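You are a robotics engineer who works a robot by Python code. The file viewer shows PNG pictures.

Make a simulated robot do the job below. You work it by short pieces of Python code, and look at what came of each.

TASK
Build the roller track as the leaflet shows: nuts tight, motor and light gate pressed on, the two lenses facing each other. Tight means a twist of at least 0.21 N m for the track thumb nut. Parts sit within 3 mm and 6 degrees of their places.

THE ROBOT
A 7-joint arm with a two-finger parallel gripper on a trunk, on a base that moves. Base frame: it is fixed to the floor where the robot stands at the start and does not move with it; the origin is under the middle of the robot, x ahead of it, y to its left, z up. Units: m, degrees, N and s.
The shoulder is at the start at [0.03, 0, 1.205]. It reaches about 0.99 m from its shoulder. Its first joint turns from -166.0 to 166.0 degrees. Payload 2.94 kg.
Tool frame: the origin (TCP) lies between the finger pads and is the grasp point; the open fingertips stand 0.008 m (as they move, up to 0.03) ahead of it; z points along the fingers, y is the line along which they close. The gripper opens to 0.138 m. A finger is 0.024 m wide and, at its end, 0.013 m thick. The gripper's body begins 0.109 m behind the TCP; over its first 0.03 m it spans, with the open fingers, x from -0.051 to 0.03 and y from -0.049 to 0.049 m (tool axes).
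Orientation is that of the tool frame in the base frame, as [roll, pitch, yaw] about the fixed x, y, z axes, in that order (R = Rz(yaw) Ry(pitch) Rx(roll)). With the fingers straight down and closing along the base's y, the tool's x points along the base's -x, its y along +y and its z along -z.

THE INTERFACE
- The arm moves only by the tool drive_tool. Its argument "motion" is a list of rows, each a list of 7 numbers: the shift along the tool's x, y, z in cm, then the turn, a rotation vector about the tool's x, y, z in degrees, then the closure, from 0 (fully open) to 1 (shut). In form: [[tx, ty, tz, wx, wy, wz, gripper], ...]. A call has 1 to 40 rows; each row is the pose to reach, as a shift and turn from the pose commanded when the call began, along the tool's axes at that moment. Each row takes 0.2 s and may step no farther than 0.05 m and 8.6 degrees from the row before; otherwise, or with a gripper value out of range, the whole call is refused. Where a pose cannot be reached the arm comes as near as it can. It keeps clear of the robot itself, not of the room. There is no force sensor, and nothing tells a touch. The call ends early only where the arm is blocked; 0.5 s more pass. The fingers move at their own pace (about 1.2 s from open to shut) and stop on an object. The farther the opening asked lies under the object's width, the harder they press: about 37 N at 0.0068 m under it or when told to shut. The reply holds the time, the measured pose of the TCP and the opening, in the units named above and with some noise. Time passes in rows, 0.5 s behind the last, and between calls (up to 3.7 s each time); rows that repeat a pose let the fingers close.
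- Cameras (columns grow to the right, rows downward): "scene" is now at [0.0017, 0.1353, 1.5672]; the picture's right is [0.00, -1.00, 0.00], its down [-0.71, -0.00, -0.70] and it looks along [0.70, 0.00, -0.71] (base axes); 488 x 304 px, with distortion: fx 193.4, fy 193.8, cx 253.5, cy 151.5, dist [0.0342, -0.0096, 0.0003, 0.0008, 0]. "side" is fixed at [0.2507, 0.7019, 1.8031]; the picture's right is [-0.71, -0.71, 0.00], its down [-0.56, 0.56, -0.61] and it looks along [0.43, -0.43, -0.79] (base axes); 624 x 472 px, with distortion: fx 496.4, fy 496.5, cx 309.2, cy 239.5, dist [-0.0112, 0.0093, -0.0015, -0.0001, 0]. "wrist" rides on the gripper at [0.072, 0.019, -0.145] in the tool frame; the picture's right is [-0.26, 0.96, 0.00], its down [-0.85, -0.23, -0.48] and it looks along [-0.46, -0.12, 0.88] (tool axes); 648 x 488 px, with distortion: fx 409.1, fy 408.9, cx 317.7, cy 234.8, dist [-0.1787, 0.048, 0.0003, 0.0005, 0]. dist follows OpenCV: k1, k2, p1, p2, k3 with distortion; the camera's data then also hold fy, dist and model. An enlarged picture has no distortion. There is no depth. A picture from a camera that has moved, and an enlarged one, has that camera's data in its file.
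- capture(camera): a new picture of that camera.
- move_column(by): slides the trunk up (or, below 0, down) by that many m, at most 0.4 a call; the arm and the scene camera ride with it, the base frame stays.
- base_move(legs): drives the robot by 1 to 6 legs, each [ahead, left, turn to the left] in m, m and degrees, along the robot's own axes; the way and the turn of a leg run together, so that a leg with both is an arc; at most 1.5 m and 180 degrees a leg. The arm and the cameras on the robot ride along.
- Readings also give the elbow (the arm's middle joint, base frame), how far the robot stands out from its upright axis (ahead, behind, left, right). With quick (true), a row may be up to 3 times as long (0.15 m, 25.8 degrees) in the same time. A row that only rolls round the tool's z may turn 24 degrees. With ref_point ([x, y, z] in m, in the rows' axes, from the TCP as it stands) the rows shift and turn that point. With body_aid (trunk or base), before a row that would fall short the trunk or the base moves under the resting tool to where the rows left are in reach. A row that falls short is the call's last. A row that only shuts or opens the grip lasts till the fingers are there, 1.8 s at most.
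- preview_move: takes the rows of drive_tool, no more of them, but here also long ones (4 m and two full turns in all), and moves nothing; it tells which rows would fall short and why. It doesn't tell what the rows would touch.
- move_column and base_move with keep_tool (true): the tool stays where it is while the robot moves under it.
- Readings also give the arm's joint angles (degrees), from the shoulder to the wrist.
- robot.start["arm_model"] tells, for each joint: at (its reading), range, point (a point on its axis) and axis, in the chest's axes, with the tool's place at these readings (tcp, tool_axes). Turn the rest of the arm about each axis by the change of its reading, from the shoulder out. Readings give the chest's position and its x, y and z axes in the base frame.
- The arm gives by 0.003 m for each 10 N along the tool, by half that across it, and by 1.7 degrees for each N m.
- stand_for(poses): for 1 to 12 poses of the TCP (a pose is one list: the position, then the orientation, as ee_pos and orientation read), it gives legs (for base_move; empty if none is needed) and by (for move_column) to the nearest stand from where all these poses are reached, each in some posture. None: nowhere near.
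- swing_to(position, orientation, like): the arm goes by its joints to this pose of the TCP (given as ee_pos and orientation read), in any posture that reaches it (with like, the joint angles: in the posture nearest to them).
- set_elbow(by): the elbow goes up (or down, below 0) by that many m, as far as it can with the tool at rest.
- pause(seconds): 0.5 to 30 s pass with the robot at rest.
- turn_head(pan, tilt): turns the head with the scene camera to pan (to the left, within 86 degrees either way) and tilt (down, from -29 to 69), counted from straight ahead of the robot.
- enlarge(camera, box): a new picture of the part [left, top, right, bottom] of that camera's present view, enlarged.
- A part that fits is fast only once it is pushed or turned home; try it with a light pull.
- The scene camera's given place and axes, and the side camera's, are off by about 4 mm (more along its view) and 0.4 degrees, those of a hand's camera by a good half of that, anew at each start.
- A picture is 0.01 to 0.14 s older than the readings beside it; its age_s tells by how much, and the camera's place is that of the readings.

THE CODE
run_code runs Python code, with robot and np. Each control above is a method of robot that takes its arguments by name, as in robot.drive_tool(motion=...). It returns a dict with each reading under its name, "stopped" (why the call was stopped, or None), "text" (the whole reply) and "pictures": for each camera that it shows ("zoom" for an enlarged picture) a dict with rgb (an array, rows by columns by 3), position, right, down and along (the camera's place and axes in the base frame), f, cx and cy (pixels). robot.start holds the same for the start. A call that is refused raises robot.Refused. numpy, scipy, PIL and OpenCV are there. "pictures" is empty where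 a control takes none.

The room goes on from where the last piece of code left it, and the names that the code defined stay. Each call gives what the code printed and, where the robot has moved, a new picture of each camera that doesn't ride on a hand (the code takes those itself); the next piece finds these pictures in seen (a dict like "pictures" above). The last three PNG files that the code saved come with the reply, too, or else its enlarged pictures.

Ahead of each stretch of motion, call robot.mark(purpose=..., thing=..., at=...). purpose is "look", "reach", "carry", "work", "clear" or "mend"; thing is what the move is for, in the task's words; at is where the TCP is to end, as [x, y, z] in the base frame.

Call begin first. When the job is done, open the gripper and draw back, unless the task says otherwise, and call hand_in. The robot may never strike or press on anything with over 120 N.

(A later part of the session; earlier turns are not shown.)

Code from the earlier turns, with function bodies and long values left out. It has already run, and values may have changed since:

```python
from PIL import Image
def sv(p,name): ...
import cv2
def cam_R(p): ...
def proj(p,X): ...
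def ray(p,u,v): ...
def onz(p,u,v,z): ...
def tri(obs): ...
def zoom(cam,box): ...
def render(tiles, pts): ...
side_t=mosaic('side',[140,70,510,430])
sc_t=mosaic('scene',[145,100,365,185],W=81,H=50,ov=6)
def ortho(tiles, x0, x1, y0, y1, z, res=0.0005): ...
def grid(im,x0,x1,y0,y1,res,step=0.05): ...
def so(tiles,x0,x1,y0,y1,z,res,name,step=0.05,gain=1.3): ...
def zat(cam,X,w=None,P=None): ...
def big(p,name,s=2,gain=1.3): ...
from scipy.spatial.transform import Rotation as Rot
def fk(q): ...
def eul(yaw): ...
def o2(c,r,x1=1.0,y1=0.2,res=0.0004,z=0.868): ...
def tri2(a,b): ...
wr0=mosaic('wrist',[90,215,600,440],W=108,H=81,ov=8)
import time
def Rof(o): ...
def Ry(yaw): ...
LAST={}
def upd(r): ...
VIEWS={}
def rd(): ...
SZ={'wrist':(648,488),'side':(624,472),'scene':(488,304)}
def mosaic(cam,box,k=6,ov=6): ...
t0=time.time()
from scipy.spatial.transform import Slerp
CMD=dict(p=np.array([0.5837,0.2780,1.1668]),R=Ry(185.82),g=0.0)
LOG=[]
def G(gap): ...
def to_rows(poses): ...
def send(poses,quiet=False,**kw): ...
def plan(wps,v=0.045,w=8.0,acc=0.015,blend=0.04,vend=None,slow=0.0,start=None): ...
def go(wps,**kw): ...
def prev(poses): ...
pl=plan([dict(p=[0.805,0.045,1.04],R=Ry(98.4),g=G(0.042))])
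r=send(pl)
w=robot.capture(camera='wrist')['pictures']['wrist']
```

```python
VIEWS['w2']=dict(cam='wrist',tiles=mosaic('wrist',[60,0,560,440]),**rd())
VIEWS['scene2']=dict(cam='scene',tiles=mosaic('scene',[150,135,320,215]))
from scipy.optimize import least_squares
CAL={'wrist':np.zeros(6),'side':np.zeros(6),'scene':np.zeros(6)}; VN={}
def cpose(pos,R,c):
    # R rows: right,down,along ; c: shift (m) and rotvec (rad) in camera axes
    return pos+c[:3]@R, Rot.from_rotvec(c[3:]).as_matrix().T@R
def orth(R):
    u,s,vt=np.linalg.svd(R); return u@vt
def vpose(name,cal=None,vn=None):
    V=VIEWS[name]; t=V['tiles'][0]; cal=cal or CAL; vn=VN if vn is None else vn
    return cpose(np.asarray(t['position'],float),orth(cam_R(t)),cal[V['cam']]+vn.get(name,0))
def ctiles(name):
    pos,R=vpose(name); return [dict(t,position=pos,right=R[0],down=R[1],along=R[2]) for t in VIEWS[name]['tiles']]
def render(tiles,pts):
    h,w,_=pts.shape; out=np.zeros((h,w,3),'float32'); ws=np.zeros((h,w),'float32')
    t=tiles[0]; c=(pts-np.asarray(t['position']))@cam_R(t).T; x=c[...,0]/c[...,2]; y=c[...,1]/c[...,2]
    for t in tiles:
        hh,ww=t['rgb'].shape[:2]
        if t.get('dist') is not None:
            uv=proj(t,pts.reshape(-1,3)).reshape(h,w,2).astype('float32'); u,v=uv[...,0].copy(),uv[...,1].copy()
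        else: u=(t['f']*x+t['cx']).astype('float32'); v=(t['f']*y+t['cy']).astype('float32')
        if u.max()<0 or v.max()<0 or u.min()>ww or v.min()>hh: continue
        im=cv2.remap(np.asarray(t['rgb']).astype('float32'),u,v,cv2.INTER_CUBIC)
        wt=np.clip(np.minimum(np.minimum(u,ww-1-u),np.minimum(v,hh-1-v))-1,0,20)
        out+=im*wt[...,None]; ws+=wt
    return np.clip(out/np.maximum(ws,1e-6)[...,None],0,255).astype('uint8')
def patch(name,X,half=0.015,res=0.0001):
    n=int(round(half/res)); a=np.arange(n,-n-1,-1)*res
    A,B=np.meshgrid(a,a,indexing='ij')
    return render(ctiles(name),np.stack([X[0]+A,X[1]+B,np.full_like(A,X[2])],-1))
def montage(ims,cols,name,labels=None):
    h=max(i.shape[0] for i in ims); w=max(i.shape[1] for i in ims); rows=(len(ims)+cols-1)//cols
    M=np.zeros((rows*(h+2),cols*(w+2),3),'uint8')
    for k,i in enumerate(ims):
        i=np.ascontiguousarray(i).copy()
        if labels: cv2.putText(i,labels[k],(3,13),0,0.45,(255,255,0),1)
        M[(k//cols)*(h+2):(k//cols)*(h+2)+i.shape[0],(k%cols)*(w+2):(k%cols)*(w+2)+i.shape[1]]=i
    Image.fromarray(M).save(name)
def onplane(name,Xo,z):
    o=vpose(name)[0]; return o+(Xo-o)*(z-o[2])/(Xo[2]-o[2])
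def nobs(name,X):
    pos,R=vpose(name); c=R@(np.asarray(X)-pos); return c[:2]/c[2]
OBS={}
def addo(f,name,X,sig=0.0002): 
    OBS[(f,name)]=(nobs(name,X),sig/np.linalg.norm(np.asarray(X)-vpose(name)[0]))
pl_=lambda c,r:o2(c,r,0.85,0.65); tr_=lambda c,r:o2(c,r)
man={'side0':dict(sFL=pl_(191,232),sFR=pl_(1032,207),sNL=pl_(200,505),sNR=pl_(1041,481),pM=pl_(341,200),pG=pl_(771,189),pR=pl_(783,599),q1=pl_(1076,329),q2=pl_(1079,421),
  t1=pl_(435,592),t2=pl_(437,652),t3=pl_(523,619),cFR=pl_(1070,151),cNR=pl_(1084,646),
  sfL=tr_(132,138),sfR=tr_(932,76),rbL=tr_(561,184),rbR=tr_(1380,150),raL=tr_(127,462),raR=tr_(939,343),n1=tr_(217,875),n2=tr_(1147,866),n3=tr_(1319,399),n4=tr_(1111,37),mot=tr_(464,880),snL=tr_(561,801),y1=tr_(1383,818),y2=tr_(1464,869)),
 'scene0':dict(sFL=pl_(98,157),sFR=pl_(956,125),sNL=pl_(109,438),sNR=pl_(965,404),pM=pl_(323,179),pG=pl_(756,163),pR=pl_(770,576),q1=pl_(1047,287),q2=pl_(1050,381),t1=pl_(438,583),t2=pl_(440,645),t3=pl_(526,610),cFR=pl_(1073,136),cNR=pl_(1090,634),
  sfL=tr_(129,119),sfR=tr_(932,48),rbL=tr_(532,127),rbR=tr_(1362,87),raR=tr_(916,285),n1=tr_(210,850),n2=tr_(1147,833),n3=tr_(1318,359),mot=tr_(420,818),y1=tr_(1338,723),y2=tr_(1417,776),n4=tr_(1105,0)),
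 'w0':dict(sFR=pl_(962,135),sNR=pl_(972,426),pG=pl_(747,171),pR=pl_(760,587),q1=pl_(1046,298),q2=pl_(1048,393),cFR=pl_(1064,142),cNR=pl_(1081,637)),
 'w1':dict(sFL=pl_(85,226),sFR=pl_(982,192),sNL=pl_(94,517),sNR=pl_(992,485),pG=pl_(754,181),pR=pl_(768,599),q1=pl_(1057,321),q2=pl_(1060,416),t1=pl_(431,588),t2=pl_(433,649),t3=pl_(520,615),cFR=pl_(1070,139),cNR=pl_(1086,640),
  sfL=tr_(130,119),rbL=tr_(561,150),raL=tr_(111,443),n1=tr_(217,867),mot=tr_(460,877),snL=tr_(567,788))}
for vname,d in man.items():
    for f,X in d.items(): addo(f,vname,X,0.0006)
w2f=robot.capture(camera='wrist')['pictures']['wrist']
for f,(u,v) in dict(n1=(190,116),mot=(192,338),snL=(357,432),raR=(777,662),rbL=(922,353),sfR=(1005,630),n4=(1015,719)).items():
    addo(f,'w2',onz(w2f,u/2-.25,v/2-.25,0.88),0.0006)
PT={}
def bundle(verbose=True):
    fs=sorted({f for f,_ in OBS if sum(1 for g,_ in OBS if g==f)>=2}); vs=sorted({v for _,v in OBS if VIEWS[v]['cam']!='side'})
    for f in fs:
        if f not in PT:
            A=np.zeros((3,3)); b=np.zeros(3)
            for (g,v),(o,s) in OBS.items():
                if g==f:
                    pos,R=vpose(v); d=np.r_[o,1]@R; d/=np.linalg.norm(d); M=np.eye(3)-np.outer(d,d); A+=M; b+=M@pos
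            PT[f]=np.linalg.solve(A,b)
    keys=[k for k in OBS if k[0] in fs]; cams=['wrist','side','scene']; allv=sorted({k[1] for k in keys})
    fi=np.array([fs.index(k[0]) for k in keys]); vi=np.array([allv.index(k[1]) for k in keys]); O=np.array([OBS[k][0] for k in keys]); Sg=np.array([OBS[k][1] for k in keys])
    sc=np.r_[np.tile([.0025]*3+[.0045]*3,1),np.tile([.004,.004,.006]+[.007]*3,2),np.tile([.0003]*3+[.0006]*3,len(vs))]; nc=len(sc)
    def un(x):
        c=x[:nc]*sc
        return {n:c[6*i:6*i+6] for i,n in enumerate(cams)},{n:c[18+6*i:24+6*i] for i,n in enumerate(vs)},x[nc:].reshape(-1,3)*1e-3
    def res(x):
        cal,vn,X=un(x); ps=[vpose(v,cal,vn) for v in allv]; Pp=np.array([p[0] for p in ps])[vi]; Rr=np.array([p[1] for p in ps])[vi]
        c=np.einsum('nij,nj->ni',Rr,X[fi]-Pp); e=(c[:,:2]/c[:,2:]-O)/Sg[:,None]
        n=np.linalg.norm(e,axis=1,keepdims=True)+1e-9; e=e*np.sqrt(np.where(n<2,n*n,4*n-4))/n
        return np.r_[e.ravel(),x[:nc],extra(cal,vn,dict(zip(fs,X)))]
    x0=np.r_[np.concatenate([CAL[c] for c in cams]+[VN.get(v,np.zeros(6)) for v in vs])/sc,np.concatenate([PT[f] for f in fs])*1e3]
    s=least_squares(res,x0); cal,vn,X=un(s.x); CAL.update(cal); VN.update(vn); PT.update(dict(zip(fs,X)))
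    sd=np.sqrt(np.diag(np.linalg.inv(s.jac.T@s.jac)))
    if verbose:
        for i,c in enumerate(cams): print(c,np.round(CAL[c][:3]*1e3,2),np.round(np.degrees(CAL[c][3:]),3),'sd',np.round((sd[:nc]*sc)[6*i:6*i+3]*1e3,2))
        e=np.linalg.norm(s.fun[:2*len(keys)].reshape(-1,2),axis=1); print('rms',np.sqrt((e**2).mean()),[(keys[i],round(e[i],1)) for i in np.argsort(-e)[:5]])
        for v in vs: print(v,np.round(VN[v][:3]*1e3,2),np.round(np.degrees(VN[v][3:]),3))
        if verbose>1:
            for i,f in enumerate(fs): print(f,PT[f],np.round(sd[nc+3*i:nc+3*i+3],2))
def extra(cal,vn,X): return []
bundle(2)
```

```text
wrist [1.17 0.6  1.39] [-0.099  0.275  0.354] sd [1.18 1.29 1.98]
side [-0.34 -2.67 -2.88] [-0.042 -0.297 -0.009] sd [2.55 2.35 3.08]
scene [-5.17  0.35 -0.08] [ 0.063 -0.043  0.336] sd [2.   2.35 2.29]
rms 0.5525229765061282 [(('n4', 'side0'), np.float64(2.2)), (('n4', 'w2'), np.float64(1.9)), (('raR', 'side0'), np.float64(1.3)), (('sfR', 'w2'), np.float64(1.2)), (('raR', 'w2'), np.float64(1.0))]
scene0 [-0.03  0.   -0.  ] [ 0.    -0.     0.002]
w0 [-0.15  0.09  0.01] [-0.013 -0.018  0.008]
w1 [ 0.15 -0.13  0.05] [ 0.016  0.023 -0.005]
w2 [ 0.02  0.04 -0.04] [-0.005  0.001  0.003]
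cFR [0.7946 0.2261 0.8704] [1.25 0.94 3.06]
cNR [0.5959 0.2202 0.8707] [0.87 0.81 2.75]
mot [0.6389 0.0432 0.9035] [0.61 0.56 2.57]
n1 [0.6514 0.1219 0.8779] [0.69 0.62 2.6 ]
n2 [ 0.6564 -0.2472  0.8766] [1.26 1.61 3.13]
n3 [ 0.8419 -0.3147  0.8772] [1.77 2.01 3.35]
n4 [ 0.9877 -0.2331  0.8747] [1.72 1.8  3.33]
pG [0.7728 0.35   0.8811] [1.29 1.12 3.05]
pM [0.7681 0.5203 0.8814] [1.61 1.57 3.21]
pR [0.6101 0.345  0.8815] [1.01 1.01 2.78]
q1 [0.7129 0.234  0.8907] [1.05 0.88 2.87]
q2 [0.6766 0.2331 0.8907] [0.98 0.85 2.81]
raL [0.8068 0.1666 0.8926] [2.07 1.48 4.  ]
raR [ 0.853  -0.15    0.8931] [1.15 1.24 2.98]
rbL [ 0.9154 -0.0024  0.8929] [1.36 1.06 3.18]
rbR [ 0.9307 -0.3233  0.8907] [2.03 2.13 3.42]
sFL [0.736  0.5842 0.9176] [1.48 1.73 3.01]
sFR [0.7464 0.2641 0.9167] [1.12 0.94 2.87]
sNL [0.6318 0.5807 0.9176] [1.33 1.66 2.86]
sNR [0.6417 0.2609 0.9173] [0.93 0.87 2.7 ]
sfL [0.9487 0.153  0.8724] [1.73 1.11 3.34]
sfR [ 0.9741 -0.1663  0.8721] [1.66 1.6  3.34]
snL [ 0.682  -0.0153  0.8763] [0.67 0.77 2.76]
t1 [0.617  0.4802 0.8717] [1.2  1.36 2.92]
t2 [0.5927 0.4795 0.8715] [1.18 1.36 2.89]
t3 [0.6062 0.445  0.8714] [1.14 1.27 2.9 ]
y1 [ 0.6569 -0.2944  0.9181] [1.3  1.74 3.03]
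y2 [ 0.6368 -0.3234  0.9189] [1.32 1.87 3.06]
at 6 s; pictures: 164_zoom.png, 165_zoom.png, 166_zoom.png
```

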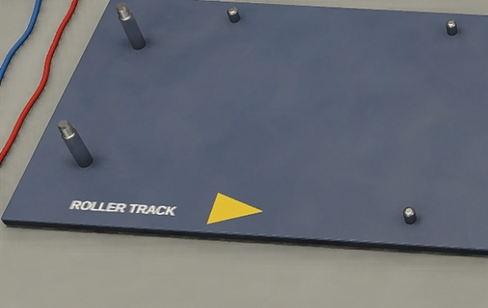

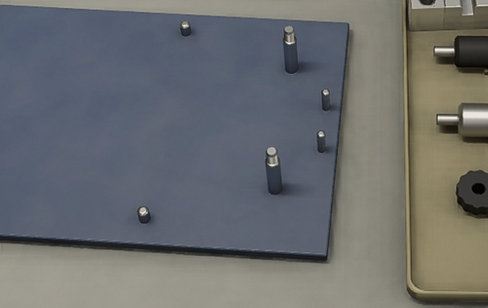

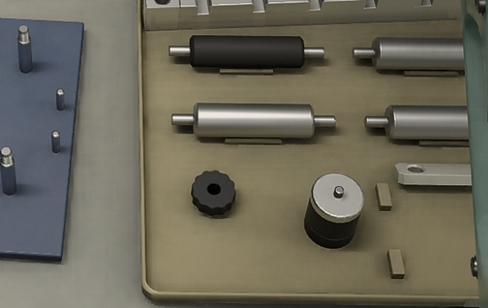

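```python
def extra(cal,vn,X):
    e=[]
    for grp in [('sFL','sFR','sNL','sNR'),('pG','pM','pR'),('q1','q2'),('t1','t2','t3'),('n1','n2','n3','n4'),('raL','raR','rbL','rbR'),('sfL','sfR'),('y1','y2')]:
        g=[X[k][2] for k in grp if k in X]
        e+=[(a-np.mean(g))/0.0001 for a in g]
    return e
bundle(1)
vs=['side0','scene0','scene2','w0','w1','w2']
def sheet(fs,vs,name,half=0.011,res=0.0001):
    ims=[];lab=[]
    for f in fs:
        for v in vs:
            im=patch(v,PT[f],half,res); im=np.clip(255*(im/255.)**0.7,0,255).astype('uint8'); n=im.shape[0]//2
            cv2.drawMarker(im,(n,n),(255,0,0),cv2.MARKER_CROSS,9,1); ims.append(im); lab.append(f+' '+v)
    montage(ims,len(vs),name,lab)
sheet(['sFL','sFR','sNL','sNR','pG','pR'],vs,'a.png')
sheet(['raL','raR','rbL','sfL','sfR','snL'],vs,'b.png')
sheet(['n1','n2','n3','n4','mot'],vs,'c.png',0.022,0.0002)
```

```text
wrist [1.37 0.56 0.85] [-0.182  0.252  0.346] sd [1.13 1.27 1.91]
side [-0.45 -1.97 -3.15] [ 0.029 -0.295  0.006] sd [2.4  2.3  2.91]
scene [-4.72  1.37  0.29] [ 0.18  -0.071  0.281] sd [1.9  2.19 2.25]
rms 0.6204573168560897 [(('n4', 'w2'), np.float64(3.4)), (('n4', 'side0'), np.float64(1.5)), (('raR', 'w2'), np.float64(1.0)), (('cNR', 'w0'), np.float64(1.0)), (('raR', 'side0'), np.float64(0.9))]
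scene0 [-0.03  0.01  0.  ] [ 0.001 -0.001  0.002]
w0 [-0.13  0.08  0.01] [-0.012 -0.016  0.006]
w1 [ 0.13 -0.13  0.07] [ 0.016  0.021 -0.01 ]
w2 [ 0.02  0.06 -0.07] [-0.007 -0.     0.01 ]
at 6 s; pictures: a.png, b.png, c.png
```

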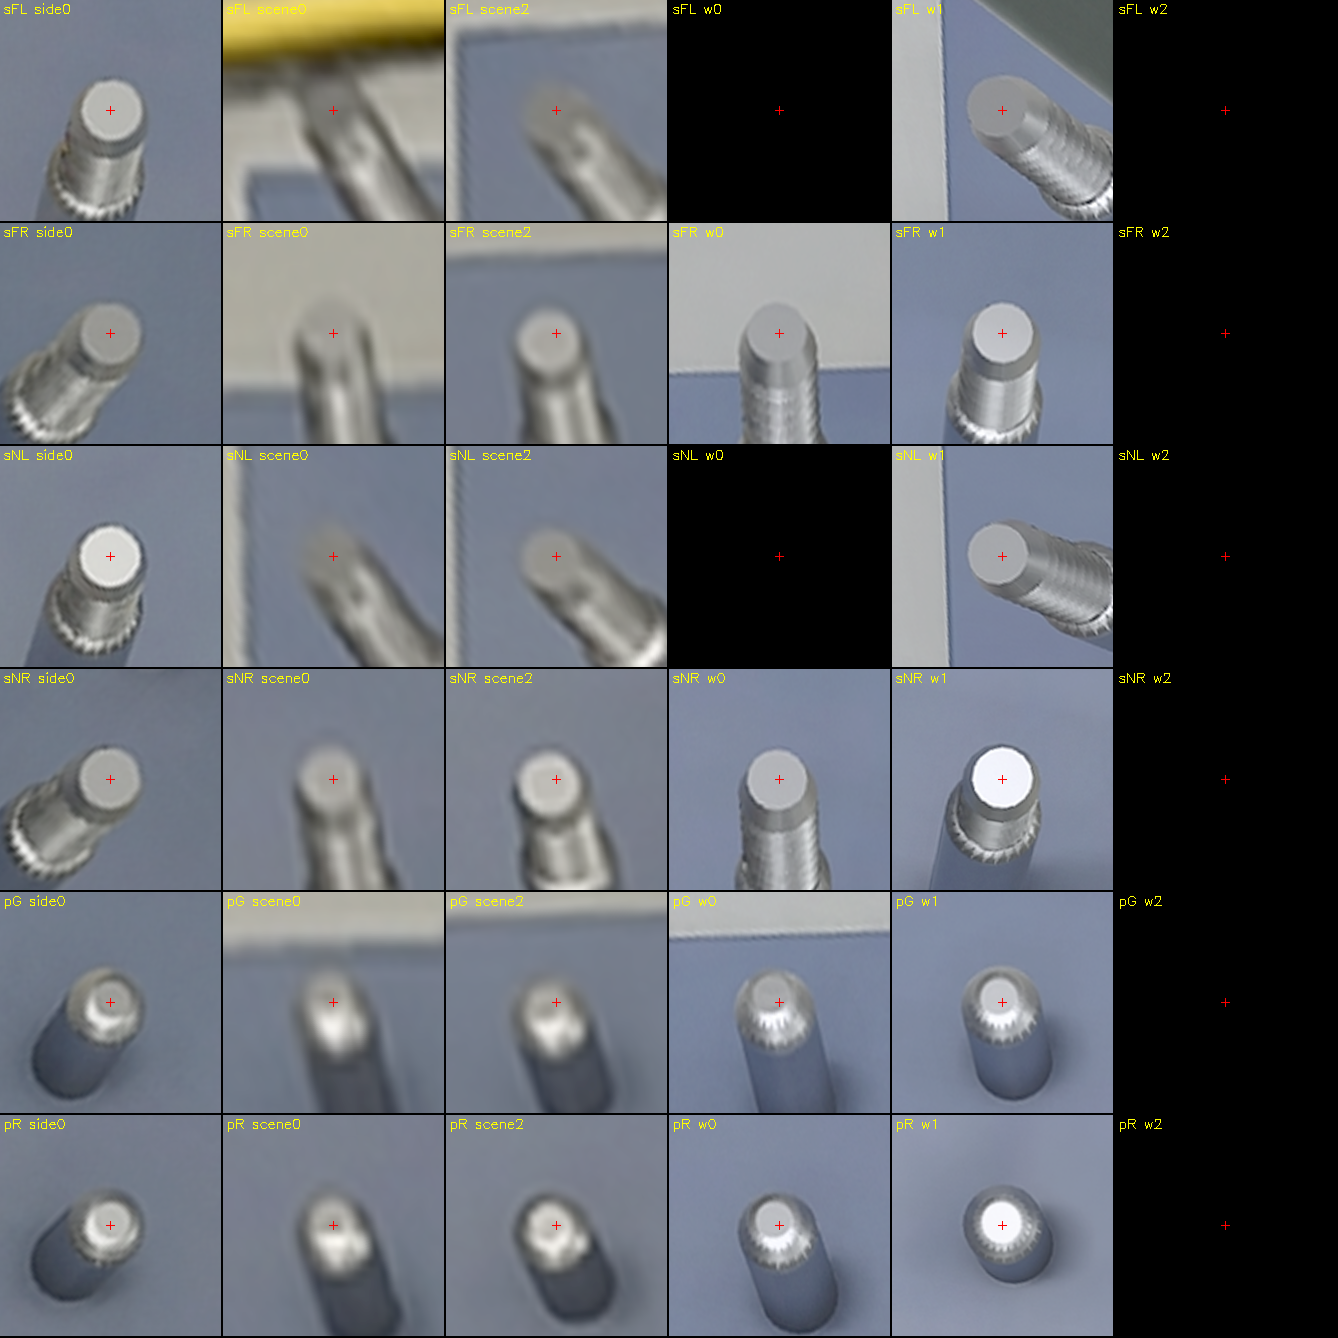

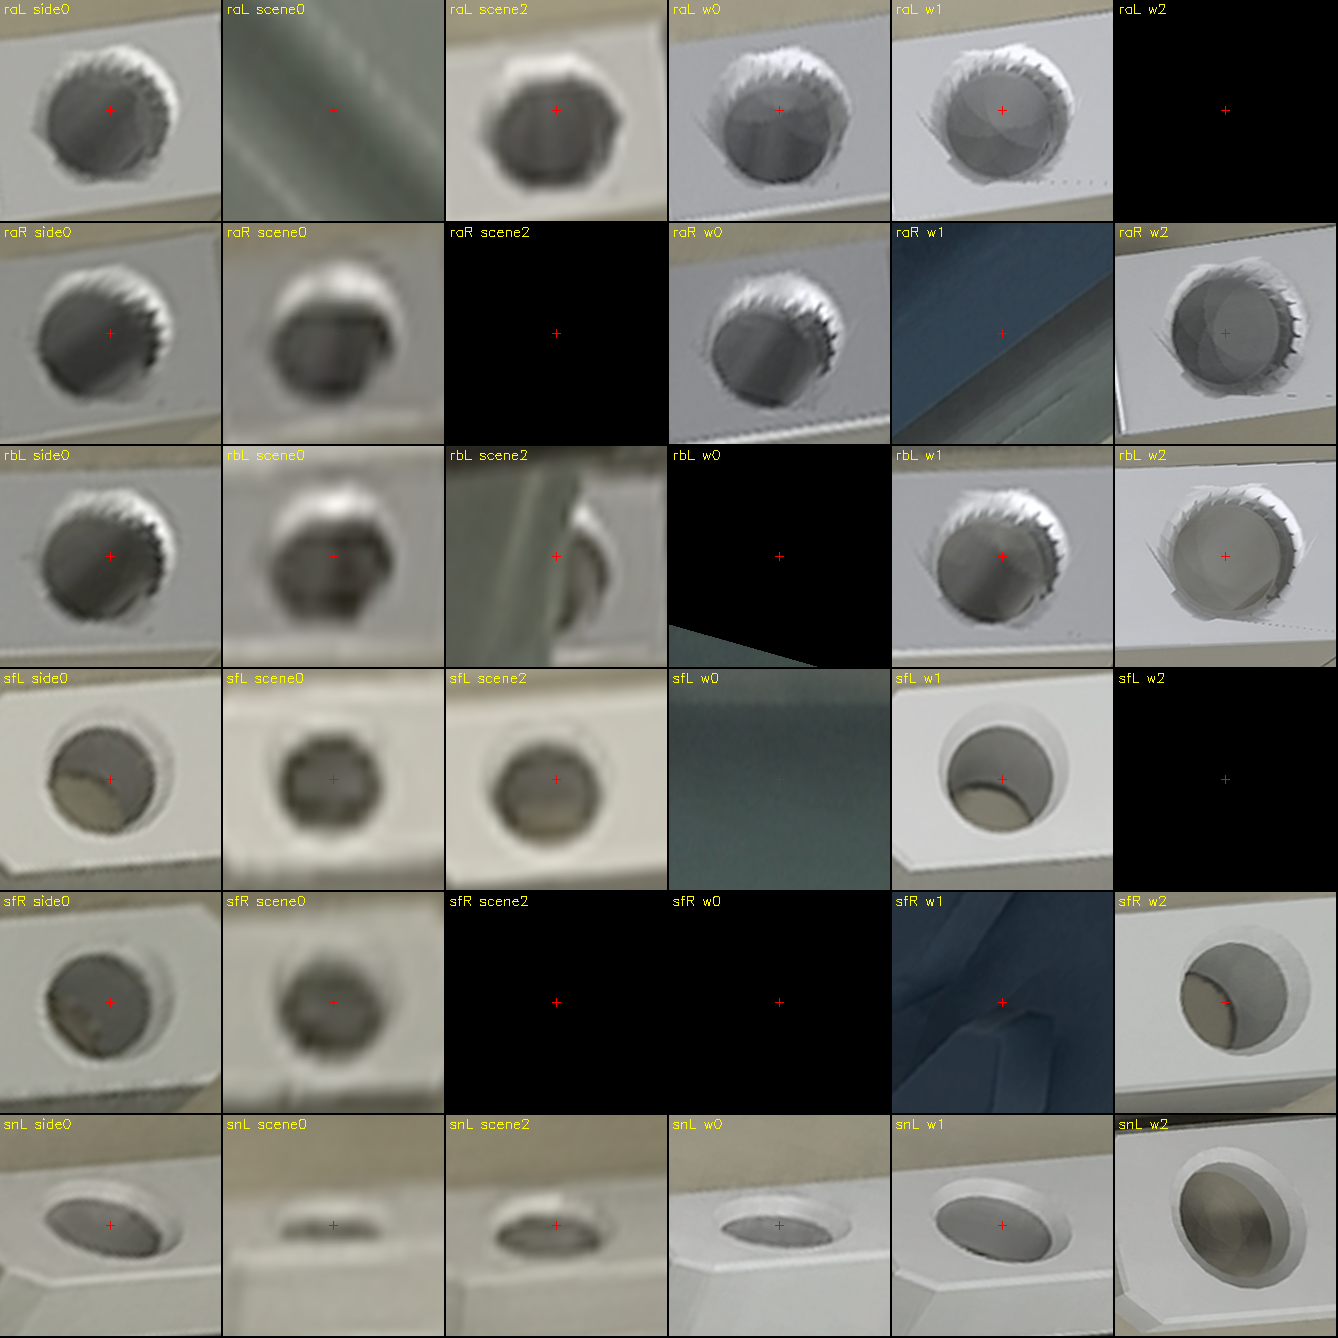

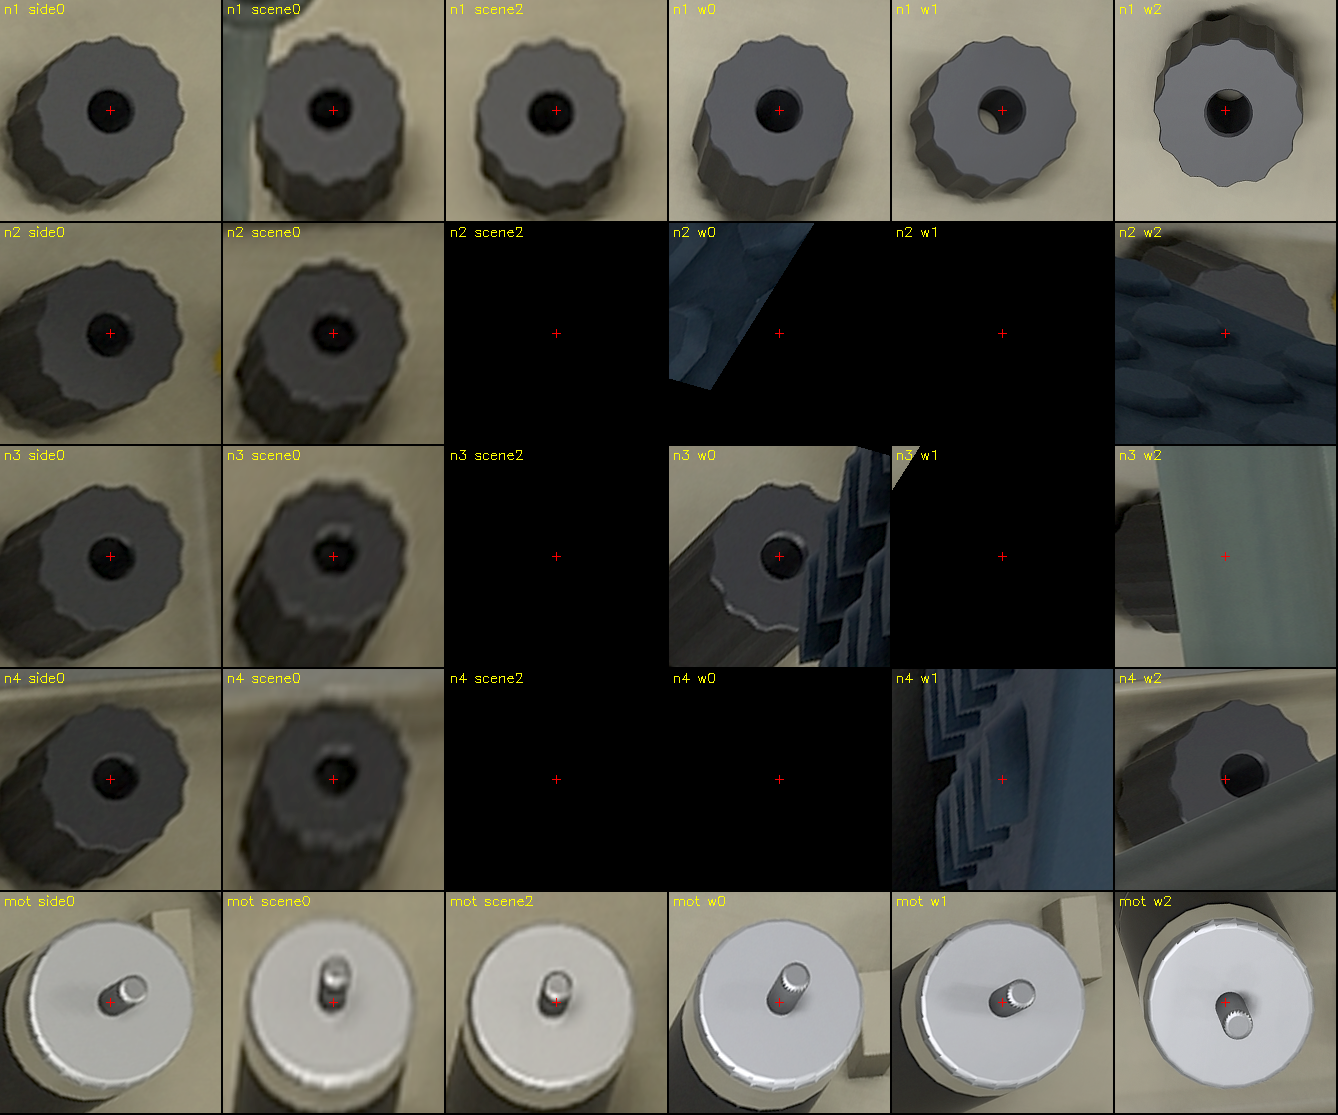

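```python
from scipy import ndimage as ndi, optimize as opt
def fitc(name,X,r,pol=0,search=0.0015,res=0.00005,sm=0.00012,rfree=0.0,arc=None,cap=0.6,dbg=None,lab=None):
    half=r+search+0.002+rfree; im=patch(name,X,half,res); n=im.shape[0]//2
    g=np.sqrt(im.astype('float32')+5); s=sm/res
    gy=np.stack([ndi.gaussian_filter(g[...,c],s,order=(1,0)) for c in range(3)],-1); gx=np.stack([ndi.gaussian_filter(g[...,c],s,order=(0,1)) for c in range(3)],-1)
    th=np.linspace(0,2*np.pi,120,endpoint=False) if arc is None else np.radians(np.linspace(arc[0],arc[1],100))
    # angle th in base frame: 0=+x
    dr,dc=-np.cos(th),-np.sin(th)
    def sc(a):
        rr=n+a[0]+a[2]*dr; cc=n+a[1]+a[2]*dc
        v=np.stack([ndi.map_coordinates(gy[...,c],[rr,cc],order=1)*dr+ndi.map_coordinates(gx[...,c],[rr,cc],order=1)*dc for c in range(3)],-1)
        v=np.linalg.norm(v,axis=1) if pol==0 else np.maximum(pol*v.mean(1),0)
        return -np.mean((v+1e-4)**cap)
    k=search/res; st=max(1.5,s*0.8); best=min(((sc([a,b,q/res]),a,b,q/res) for a in np.arange(-k,k+1,st) for b in np.arange(-k,k+1,st) for q in ([r] if not rfree else np.arange(r-rfree,r+rfree+1e-9,st*res))))
    if rfree: a=opt.minimize(sc,best[1:],method='Nelder-Mead',options=dict(initial_simplex=np.array(best[1:])+np.r_[np.zeros((1,3)),np.eye(3)],xatol=.05)).x
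    else: a=np.r_[opt.minimize(lambda z:sc([*z,r/res]),best[1:3],method='Nelder-Mead',options=dict(initial_simplex=np.array(best[1:3])+np.r_[np.zeros((1,2)),np.eye(2)],xatol=.05)).x,r/res]
    C=np.array([X[0]-a[0]*res,X[1]-a[1]*res,X[2]])
    if dbg is not None:
        d=np.clip(255*(im/255.)**0.7,0,255).astype('uint8').copy(); f=200/d.shape[0]; d=cv2.resize(d,None,fx=f,fy=f,interpolation=cv2.INTER_AREA)
        for t in range(0,len(th),5): cv2.circle(d,(int(round((n+a[1]+a[2]*dc[t]+.5)*f-.5)),int(round((n+a[0]+a[2]*dr[t]+.5)*f-.5))),1,(255,0,0),-1)
        cv2.putText(d,(lab or '')+' %s r%.2f'%(name,a[2]*res*1e3),(3,13),0,0.42,(255,255,0),1); dbg.append(d)
    return C,a[2]*res
todo={'sFL':['side0','w1','scene2'],'sFR':['side0','w0','w1','scene2'],'sNL':['side0','w1','scene2'],'sNR':['side0','w0','w1','scene2','scene0'],
'pG':['side0','w0','w1'],'pR':['side0','w0','w1'],'pM':['side0'],'q1':['side0','w0','w1'],'q2':['side0','w0','w1'],
'raL':['side0','w0','w1'],'raR':['side0','w0','w2'],'rbL':['side0','w1','w2'],'rbR':['side0'],'sfL':['side0','w1','scene0','scene2'],'sfR':['side0','w2','scene0'],
'n1':vs,'n2':['side0','scene0'],'n3':['side0','scene0','w0'],'n4':['side0','w2'],'mot':vs}
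spec={'s':(0.003,0),'p':(0.002,0),'q':(0.0014,0),'r':(0.0054,1),'sf':(0.0054,1),'n':(0.0046,1),'m':(0.0163,-1)}
dbg=[]; FIT={}
for f,l in todo.items():
    r0,pol=spec['sf' if f.startswith('sf') else f[0]]
    for v in l:
        X=PT[f].copy()
        if f=='n4' and v=='w2': X+=[0.0005,-0.004,0]
        FIT[f,v]=fitc(v,X,r0,pol,search=0.0018 if f[0] in'rm' or f[:2]=='sf' else 0.001,sm=0.00025 if 'scene' in v else 0.00015,res=0.0001 if f=='mot' else 0.00005,rfree=0.0002,dbg=dbg,lab=f)[0]
montage(dbg[:35],7,'a.png'); montage(dbg[35:],7,'b.png')
```

```text
at 6 s; pictures: a.png, b.png
```

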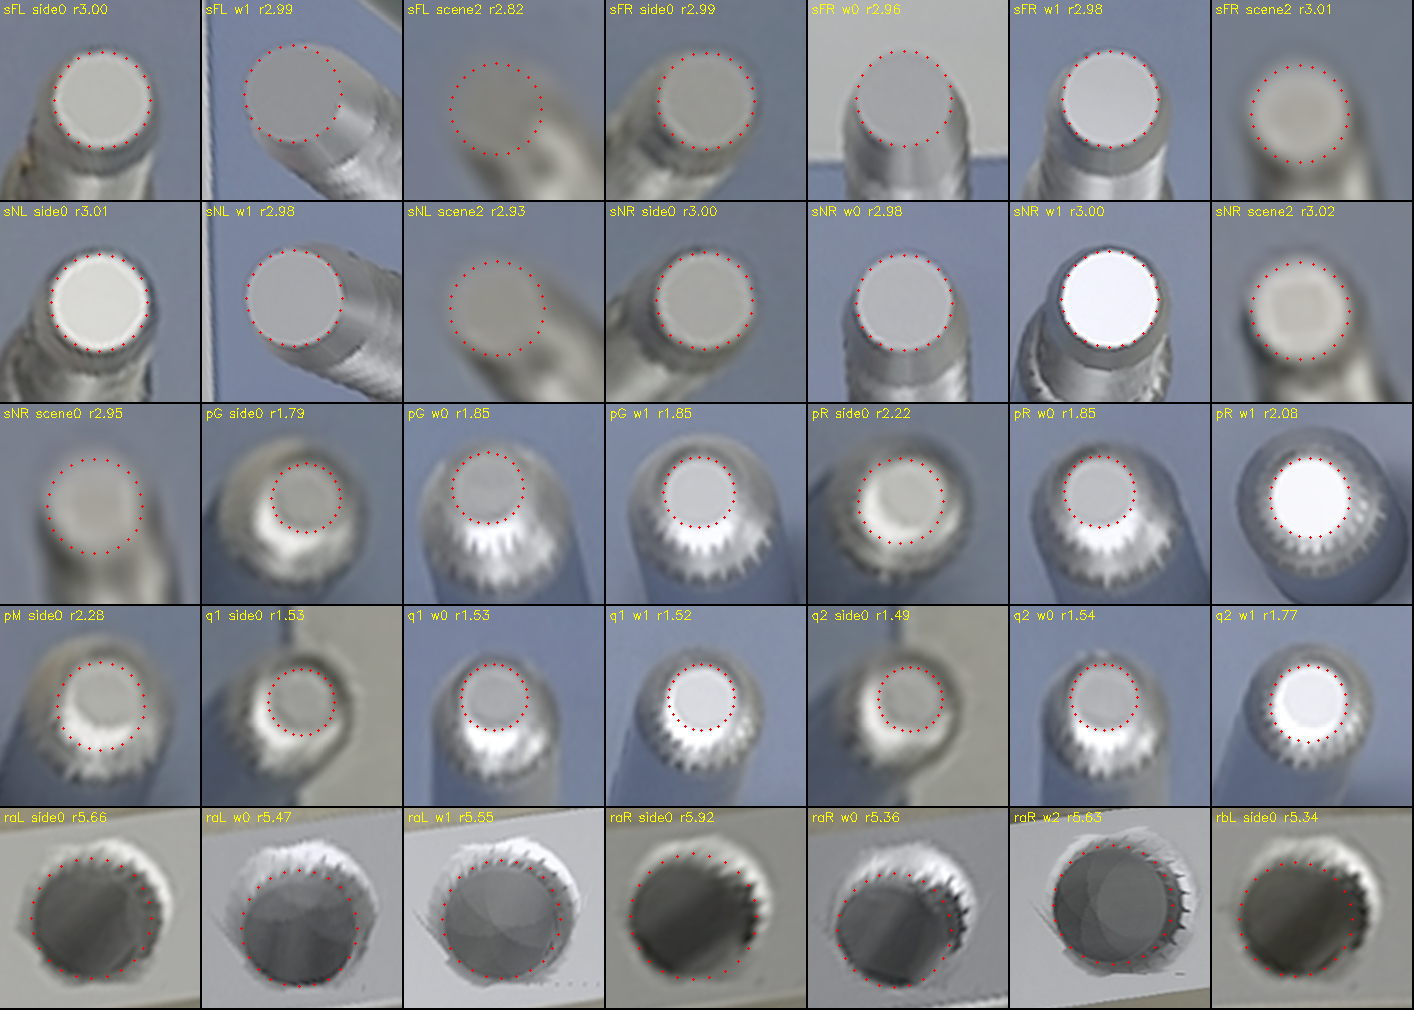

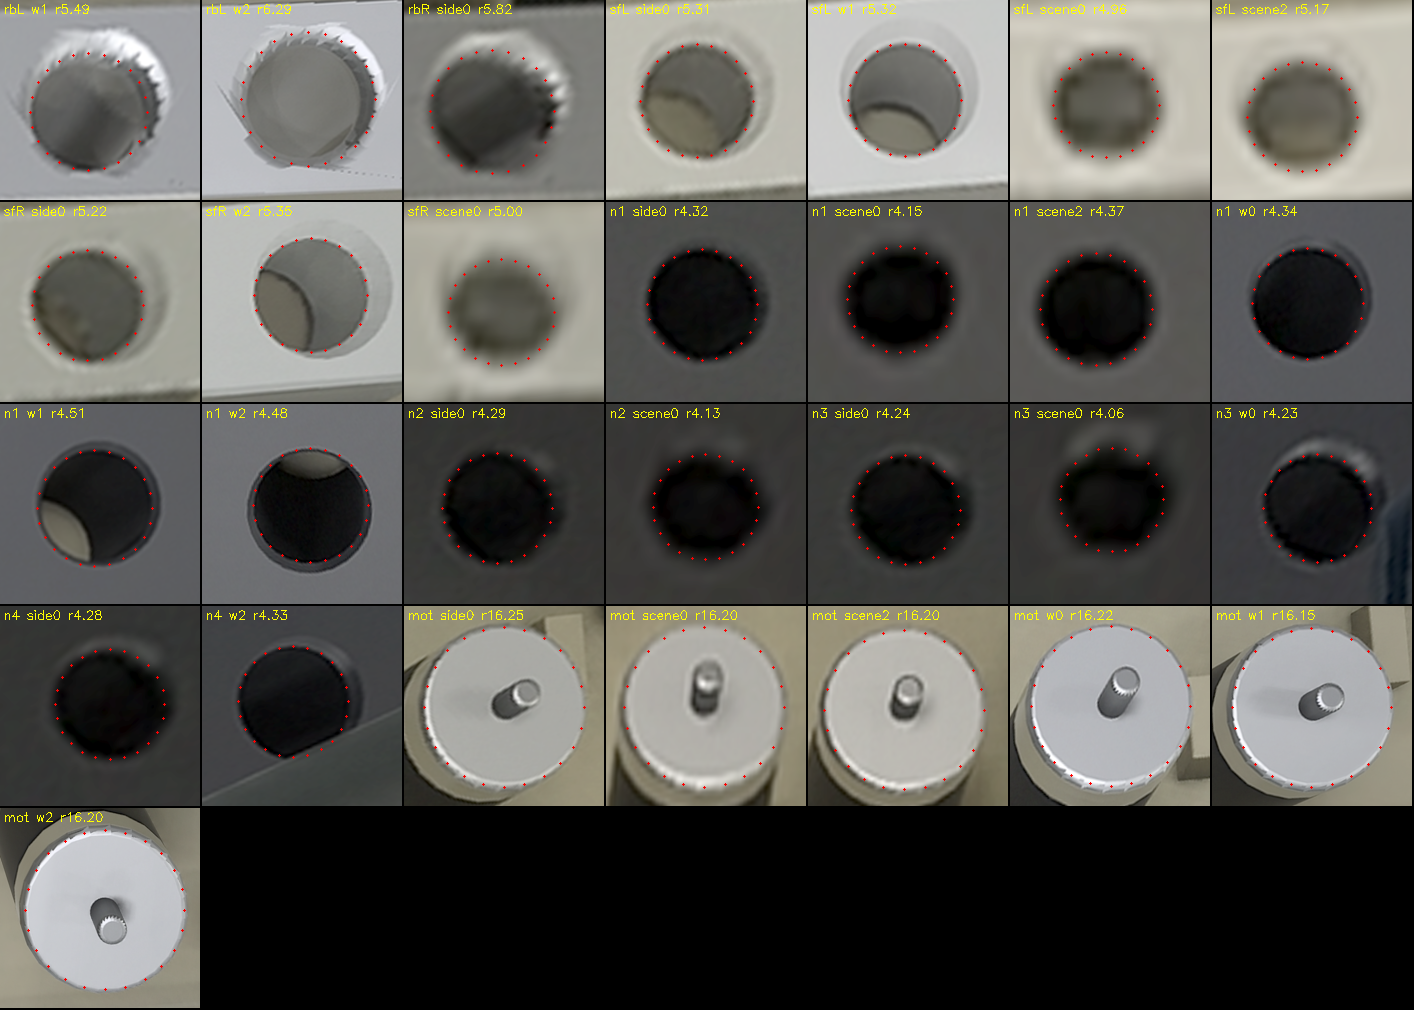

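```python
for k in list(OBS):
    if k[0] in todo or k[0]=='snL': del OBS[k]
sg={'s':0.00008,'p':0.00018,'q':0.00012,'r':0.0004,'n':0.00015,'m':0.0001}
for (f,v),X in FIT.items(): addo(f,v,X,(0.00012 if f[:2]=='sf' else sg[f[0]])*(2.5 if 'scene' in v else 1))
addo('pM','scene2',PT['pM']+[-0.0004,0.0004,0],0.001); addo('rbR','scene0',PT['rbR'],0.002)
bundle(2)
for a,b in [('sFL','sFR'),('sNL','sNR'),('sFL','sNL'),('sFR','sNR'),('raL','raR'),('rbL','rbR'),('sfL','sfR'),('q1','q2'),('pG','pR'),('y1','y2')]:
    d=PT[a]-PT[b]; print(a,b,np.linalg.norm(d)*1e3,np.degrees(np.arctan2(d[1],d[0])))
```

```text
wrist [1.39 0.99 1.61] [-0.055  0.126  0.3  ] sd [0.62 1.12 1.83]
side [-2.45 -2.33 -2.74] [-0.004 -0.144 -0.067] sd [1.3  1.61 2.24]
scene [-3.67 -0.13 -0.04] [ 0.041 -0.047  0.258] sd [1.12 1.69 1.73]
rms 0.5560070244560888 [(('pR', 'side0'), np.float64(1.9)), (('pR', 'w0'), np.float64(1.4)), (('pR', 'w1'), np.float64(1.2)), (('cNR', 'w0'), np.float64(1.1)), (('q2', 'w1'), np.float64(1.1))]
scene0 [-0.06 -0.02  0.02] [-0.006 -0.011  0.009]
scene2 [ 0.04  0.01 -0.02] [ 0.007  0.01  -0.007]
w0 [-0.18  0.17  0.  ] [-0.037 -0.012  0.022]
w1 [ 0.2  -0.15 -0.06] [ 0.04   0.014 -0.031]
w2 [ 0.01 -0.01  0.08] [-0.004  0.     0.015]
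cFR [0.7942 0.225  0.8704] [1.08 0.74 2.41]
cNR [0.5956 0.2191 0.8708] [0.72 0.63 2.36]
mot [0.6382 0.0423 0.9043] [0.39 0.4  2.14]
n1 [0.6508 0.1212 0.8783] [0.44 0.47 2.16]
n2 [ 0.6551 -0.2474  0.8783] [0.58 0.61 2.16]
n3 [ 0.8409 -0.3155  0.8783] [0.85 0.8  2.16]
n4 [ 0.9849 -0.2328  0.8783] [0.99 0.93 2.16]
pG [0.7723 0.3491 0.8818] [0.78 0.79 2.2 ]
pM [0.7674 0.5194 0.8817] [0.99 1.05 2.2 ]
pR [0.61   0.3442 0.8817] [0.65 0.7  2.2 ]
q1 [0.7125 0.2333 0.8913] [0.59 0.61 2.18]
q2 [0.6763 0.2322 0.8913] [0.56 0.59 2.18]
raL [0.8058 0.1658 0.892 ] [0.74 0.67 2.22]
raR [ 0.8527 -0.1511  0.892 ] [0.78 0.75 2.22]
rbL [ 0.915  -0.0032  0.892 ] [0.83 0.75 2.22]
rbR [ 0.9285 -0.3236  0.892 ] [1.11 1.12 2.22]
sFL [0.7358 0.5833 0.9171] [1.01 1.12 2.17]
sFR [0.7457 0.2632 0.9171] [0.64 0.67 2.17]
sNL [0.6317 0.58   0.9171] [0.97 1.06 2.16]
sNR [0.6417 0.26   0.9171] [0.55 0.6  2.16]
sfL [0.9484 0.1523 0.8721] [0.89 0.79 2.24]
sfR [ 0.9736 -0.1669  0.872 ] [0.94 0.83 2.24]
t1 [0.6168 0.4792 0.8711] [0.92 0.95 2.24]
t2 [0.5925 0.4784 0.8711] [0.9  0.94 2.24]
t3 [0.606  0.4439 0.8711] [0.87 0.89 2.24]
y1 [ 0.6555 -0.2942  0.9206] [0.9  0.97 2.26]
y2 [ 0.636  -0.3238  0.9206] [0.9  1.   2.26]
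sFL sFR 320.2315419146333 91.77910191476123
sNL sNR 320.1136594313742 91.79050726985713
sFL sNL 104.164968994184 1.8479357086970556
sFR sNR 104.10116837961533 1.7830937025631954
raL raR 320.40344053948644 98.42614585710842
rbL rbR 320.7353631355754 92.42299744429101
sfL sfR 320.2403175197027 94.51274854065785
q1 q2 36.19876258655342 1.6785518214013164
pG pR 162.35188070212897 1.744035625747992
y1 y2 35.43570668045664 56.57861425690201
at 6 s; pictures: none, as the robot has not moved
```

```python
def look(name,X,half=0.02,px=600,up=None):
    """virtual pinhole view of camera aimed at X; returns image and function pixel->world point on the plane through X"""
    pos,R=vpose(name); X=np.asarray(X,float); a=(X-pos)/np.linalg.norm(X-pos)
    rgt=R[0] if up is None else np.cross(a,up); rgt=rgt-a*(rgt@a); rgt/=np.linalg.norm(rgt); dn=np.cross(a,rgt); res=2*half/px
    t=(np.arange(px)-px/2)*res; U,V=np.meshgrid(t,t)
    im=render(ctiles(name),X+U[...,None]*rgt+V[...,None]*dn)
    def back(u,v): return X+(u-px/2)*res*rgt+(v-px/2)*res*dn
    def fwd(P):
        P=np.atleast_2d(P); d=P-pos; Q=pos+d*(((X-pos)@a)/(d@a))[:,None]-X
        return np.stack([Q@rgt,Q@dn],-1)/res+px/2
    return im,back,fwd
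def gam(im,g=0.6): return np.clip(255*(im/255.)**g,0,255).astype('uint8')
def snap(name,cam,pts,m=12,k=6):
    """enlarged pictures that cover world points pts"""
    P=robot.capture(camera=cam)['pictures'][cam]; uv=proj(P,np.array(pts))
    VIEWS[name]=dict(cam=cam,tiles=mosaic(cam,[*(uv.min(0)-m),*(uv.max(0)+m)],k),full=P,**rd()); VN.pop(name,None)
    return P
def tool(name):
    """tool pose of a wrist view, from the picture's own data and its fitted noise"""
    t=VIEWS[name]['tiles'][0]; pos,R=cpose(np.asarray(t['position'],float),orth(cam_R(t)),VN.get(name,np.zeros(6)))
    Rt=R.T@MOUNT_R; return pos-Rt@MOUNT_p,Rt
ms=[(V['R'].T@(np.asarray(V['tiles'][0]['position'])-V['p']),orth(cam_R(V['tiles'][0]))@V['R']) for V in VIEWS.values() if V['cam']=='wrist']
for m in ms: print(m[0],m[1].ravel())
MOUNT_p=np.mean([m[0] for m in ms],0); MOUNT_R=orth(np.mean([m[1] for m in ms],0))
tp,tR=tool('w2'); print(tp,VIEWS['w2']['p'])
snap('side2','side',[tp+tR@[a,b,c] for a in(-.02,.02) for b in(-.04,.04) for c in(-0.03,.035)])
def tipc(gap,z): return np.array([[a,b*gap/2,z] for b in(-1,1) for a in(-.012,.012)])
ims=[];BK={}
for v,src,gap,z in [('w2','w2',0.0415,0.028),('side2','w2',0.0415,0.028),('w1','w1',0.138,0.008)]:
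    tp,tR=tool(src)
    for b in(-1,1):
        im,back,fwd=look(v,tp+tR@[0,b*gap/2,z],0.022,600); im=gam(im); BK[v,b]=(back,fwd)
        for q in fwd(tp+tipc(gap,z)@tR.T): cv2.drawMarker(im,(int(q[0]),int(q[1])),(255,0,0),0,9,1)
        ims.append(im)
montage(ims[:2],2,'a.png');montage(ims[2:4],2,'b.png');montage(ims[4:],2,'c.png')
```

```text
[ 0.0715  0.0208 -0.1453] [-0.2614  0.9652  0.0003 -0.8494 -0.2299 -0.475  -0.4584 -0.1244  0.88  ]
[ 0.0713  0.0193 -0.1459] [-0.2639  0.9645 -0.0002 -0.8478 -0.2321 -0.4768 -0.46   -0.1257  0.879 ]
[ 0.0727  0.0206 -0.1458] [-0.2635  0.9646 -0.0008 -0.8488 -0.2323 -0.475  -0.4584 -0.1245  0.88  ]
[0.8055 0.0448 1.0408] [0.8052 0.0439 1.0408]
at 6 s; pictures: a.png, b.png, c.png
```

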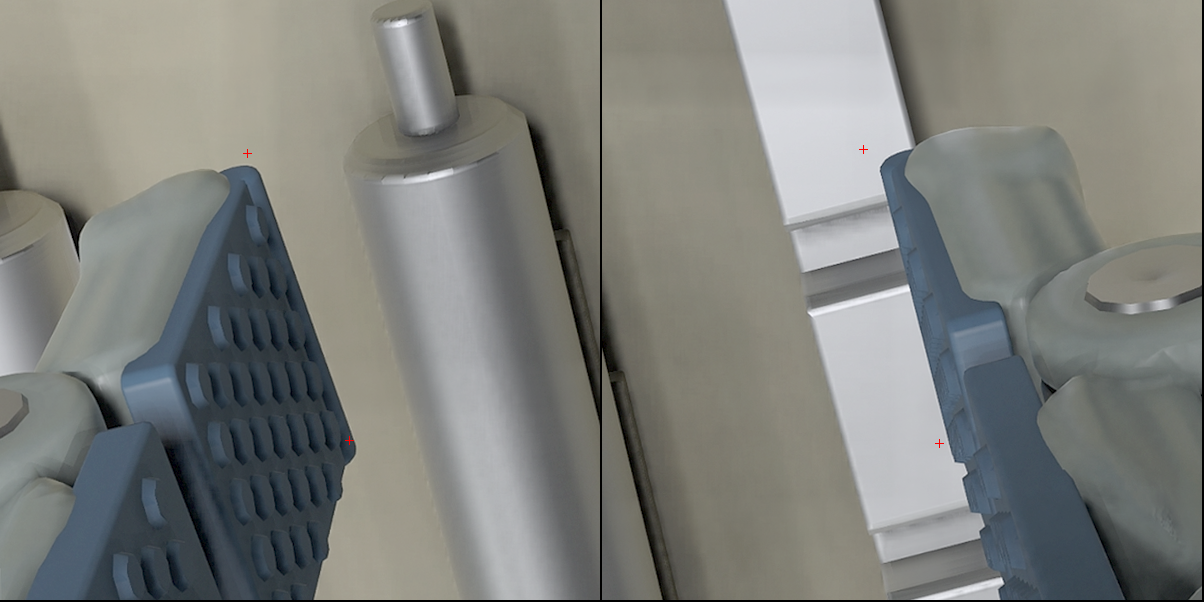

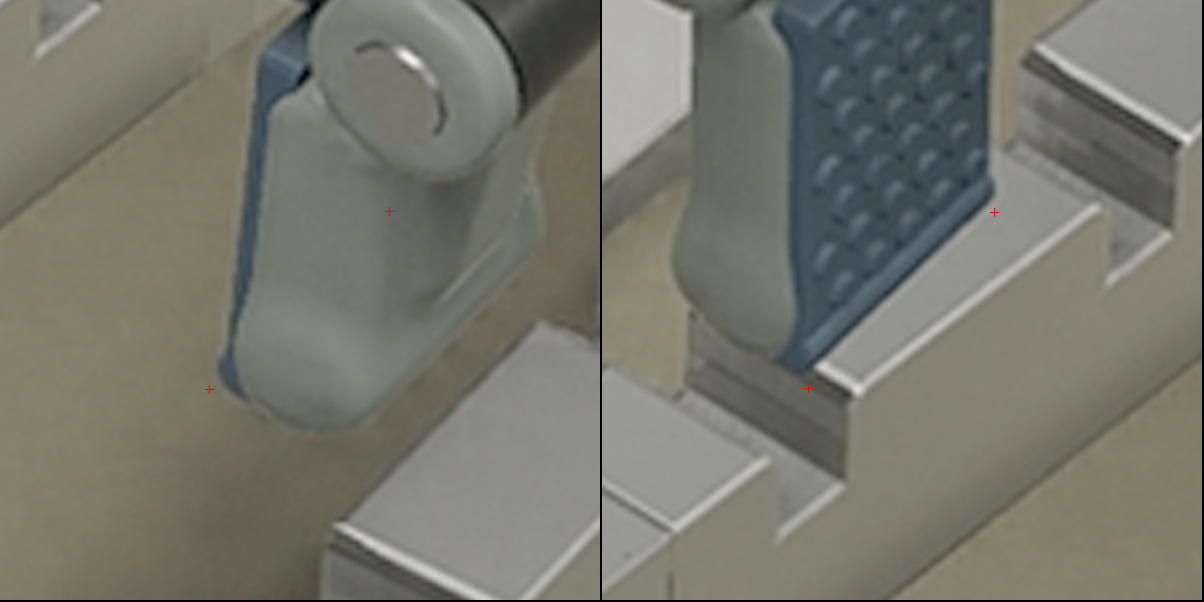

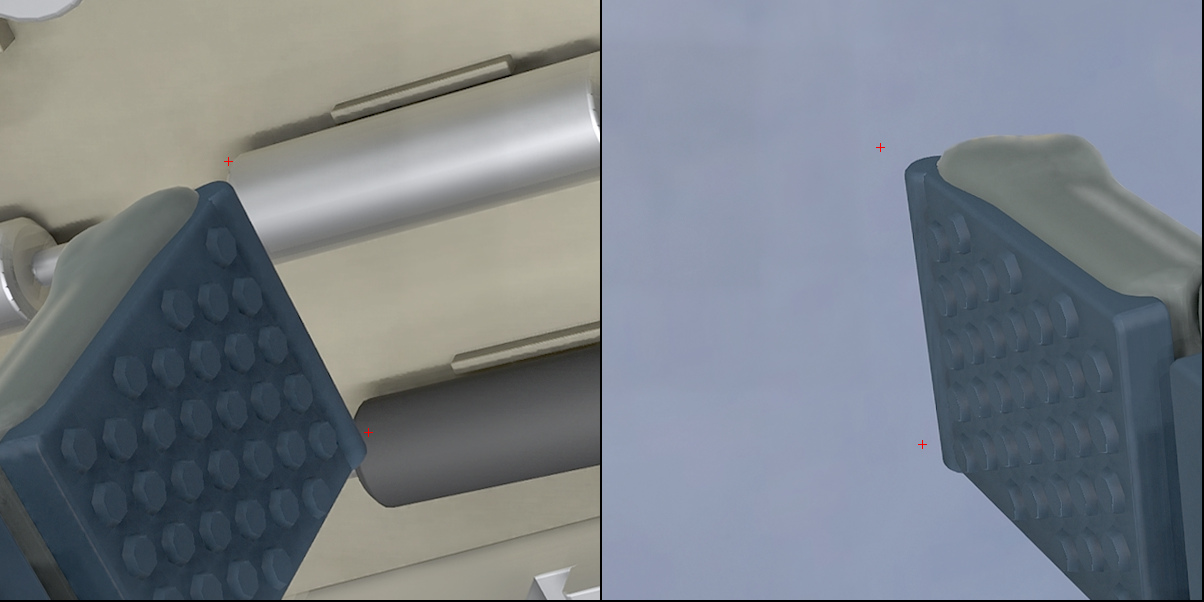

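```python
MOUNT_p=np.array([0.0718,0.0194,-0.1453])
def Rz(a): return Rot.from_euler('z',a,degrees=True).as_matrix()
def boxl(c,R,dx,dy,dz):
    V=np.array([[a*dx/2,b*dy/2,k*dz/2] for a in(-1,1) for b in(-1,1) for k in(-1,1)])@R.T+c
    return [V[[i,j]] for i in range(8) for j in range(i) if bin(i^j).count('1')==1]
def circl(c,r,R=np.eye(3),n=40):
    t=np.linspace(0,2*np.pi,n+1); return np.stack([r*np.cos(t),r*np.sin(t),0*t],-1)@R.T+c
def over(name,X,lines,half=0.03,px=600,g=0.7,up=None,dots=False):
    im,back,fwd=look(name,X,half,px,up); im=gam(im,g)
    for l in lines:
        if dots:
            l=np.asarray(l); s=np.r_[0,np.cumsum(np.linalg.norm(np.diff(l,axis=0),axis=1))]; t=np.arange(0,s[-1]+1e-9,half/25)
            for q in fwd(np.stack([np.interp(t,s,l[:,k]) for k in range(3)],-1)): cv2.circle(im,(int(round(q[0])),int(round(q[1]))),1,(255,0,0),-1)
        else: cv2.polylines(im,[np.round(fwd(l)*16).astype('int32')],False,(255,0,0),1,cv2.LINE_AA,4)
    cv2.putText(im,name,(3,13),0,0.45,(255,255,0),1); BK['last']=(back,fwd)
    return im
ZF=0.8654
cA=(PT['raL']+PT['raR'])/2; cA[2]=ZF+0.014; cB=(PT['rbL']+PT['rbR'])/2; cB[2]=ZF+0.014
ln=boxl(cA,Rz(98.43),0.346,0.018,0.028)+boxl(cB,Rz(92.42),0.346,0.018,0.028)
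ims=[over(v,PT[f]-[0,0,0.012],ln,0.03,450,dots=True) for v,f in [('side0','raL'),('w1','raL'),('w2','raR'),('side0','rbL'),('w1','rbL'),('w2','rbL')]]
montage(ims,3,'a.png')
def orthov(name,x0,x1,y0,y1,z,res,fn,step=0.02,g=0.8):
    im=gam(ortho(ctiles(name),x0,x1,y0,y1,z,res),g); Image.fromarray(grid(im,x0,x1,y0,y1,res,step)).save(fn)
orthov('side0',0.68,0.92,-0.26,0.18,0.8775,0.0003,'b.png'); orthov('w2',0.68,0.92,-0.26,0.18,0.8775,0.0003,'c.png')
```

```text
at 6 s; pictures: a.png, b.png, c.png
```

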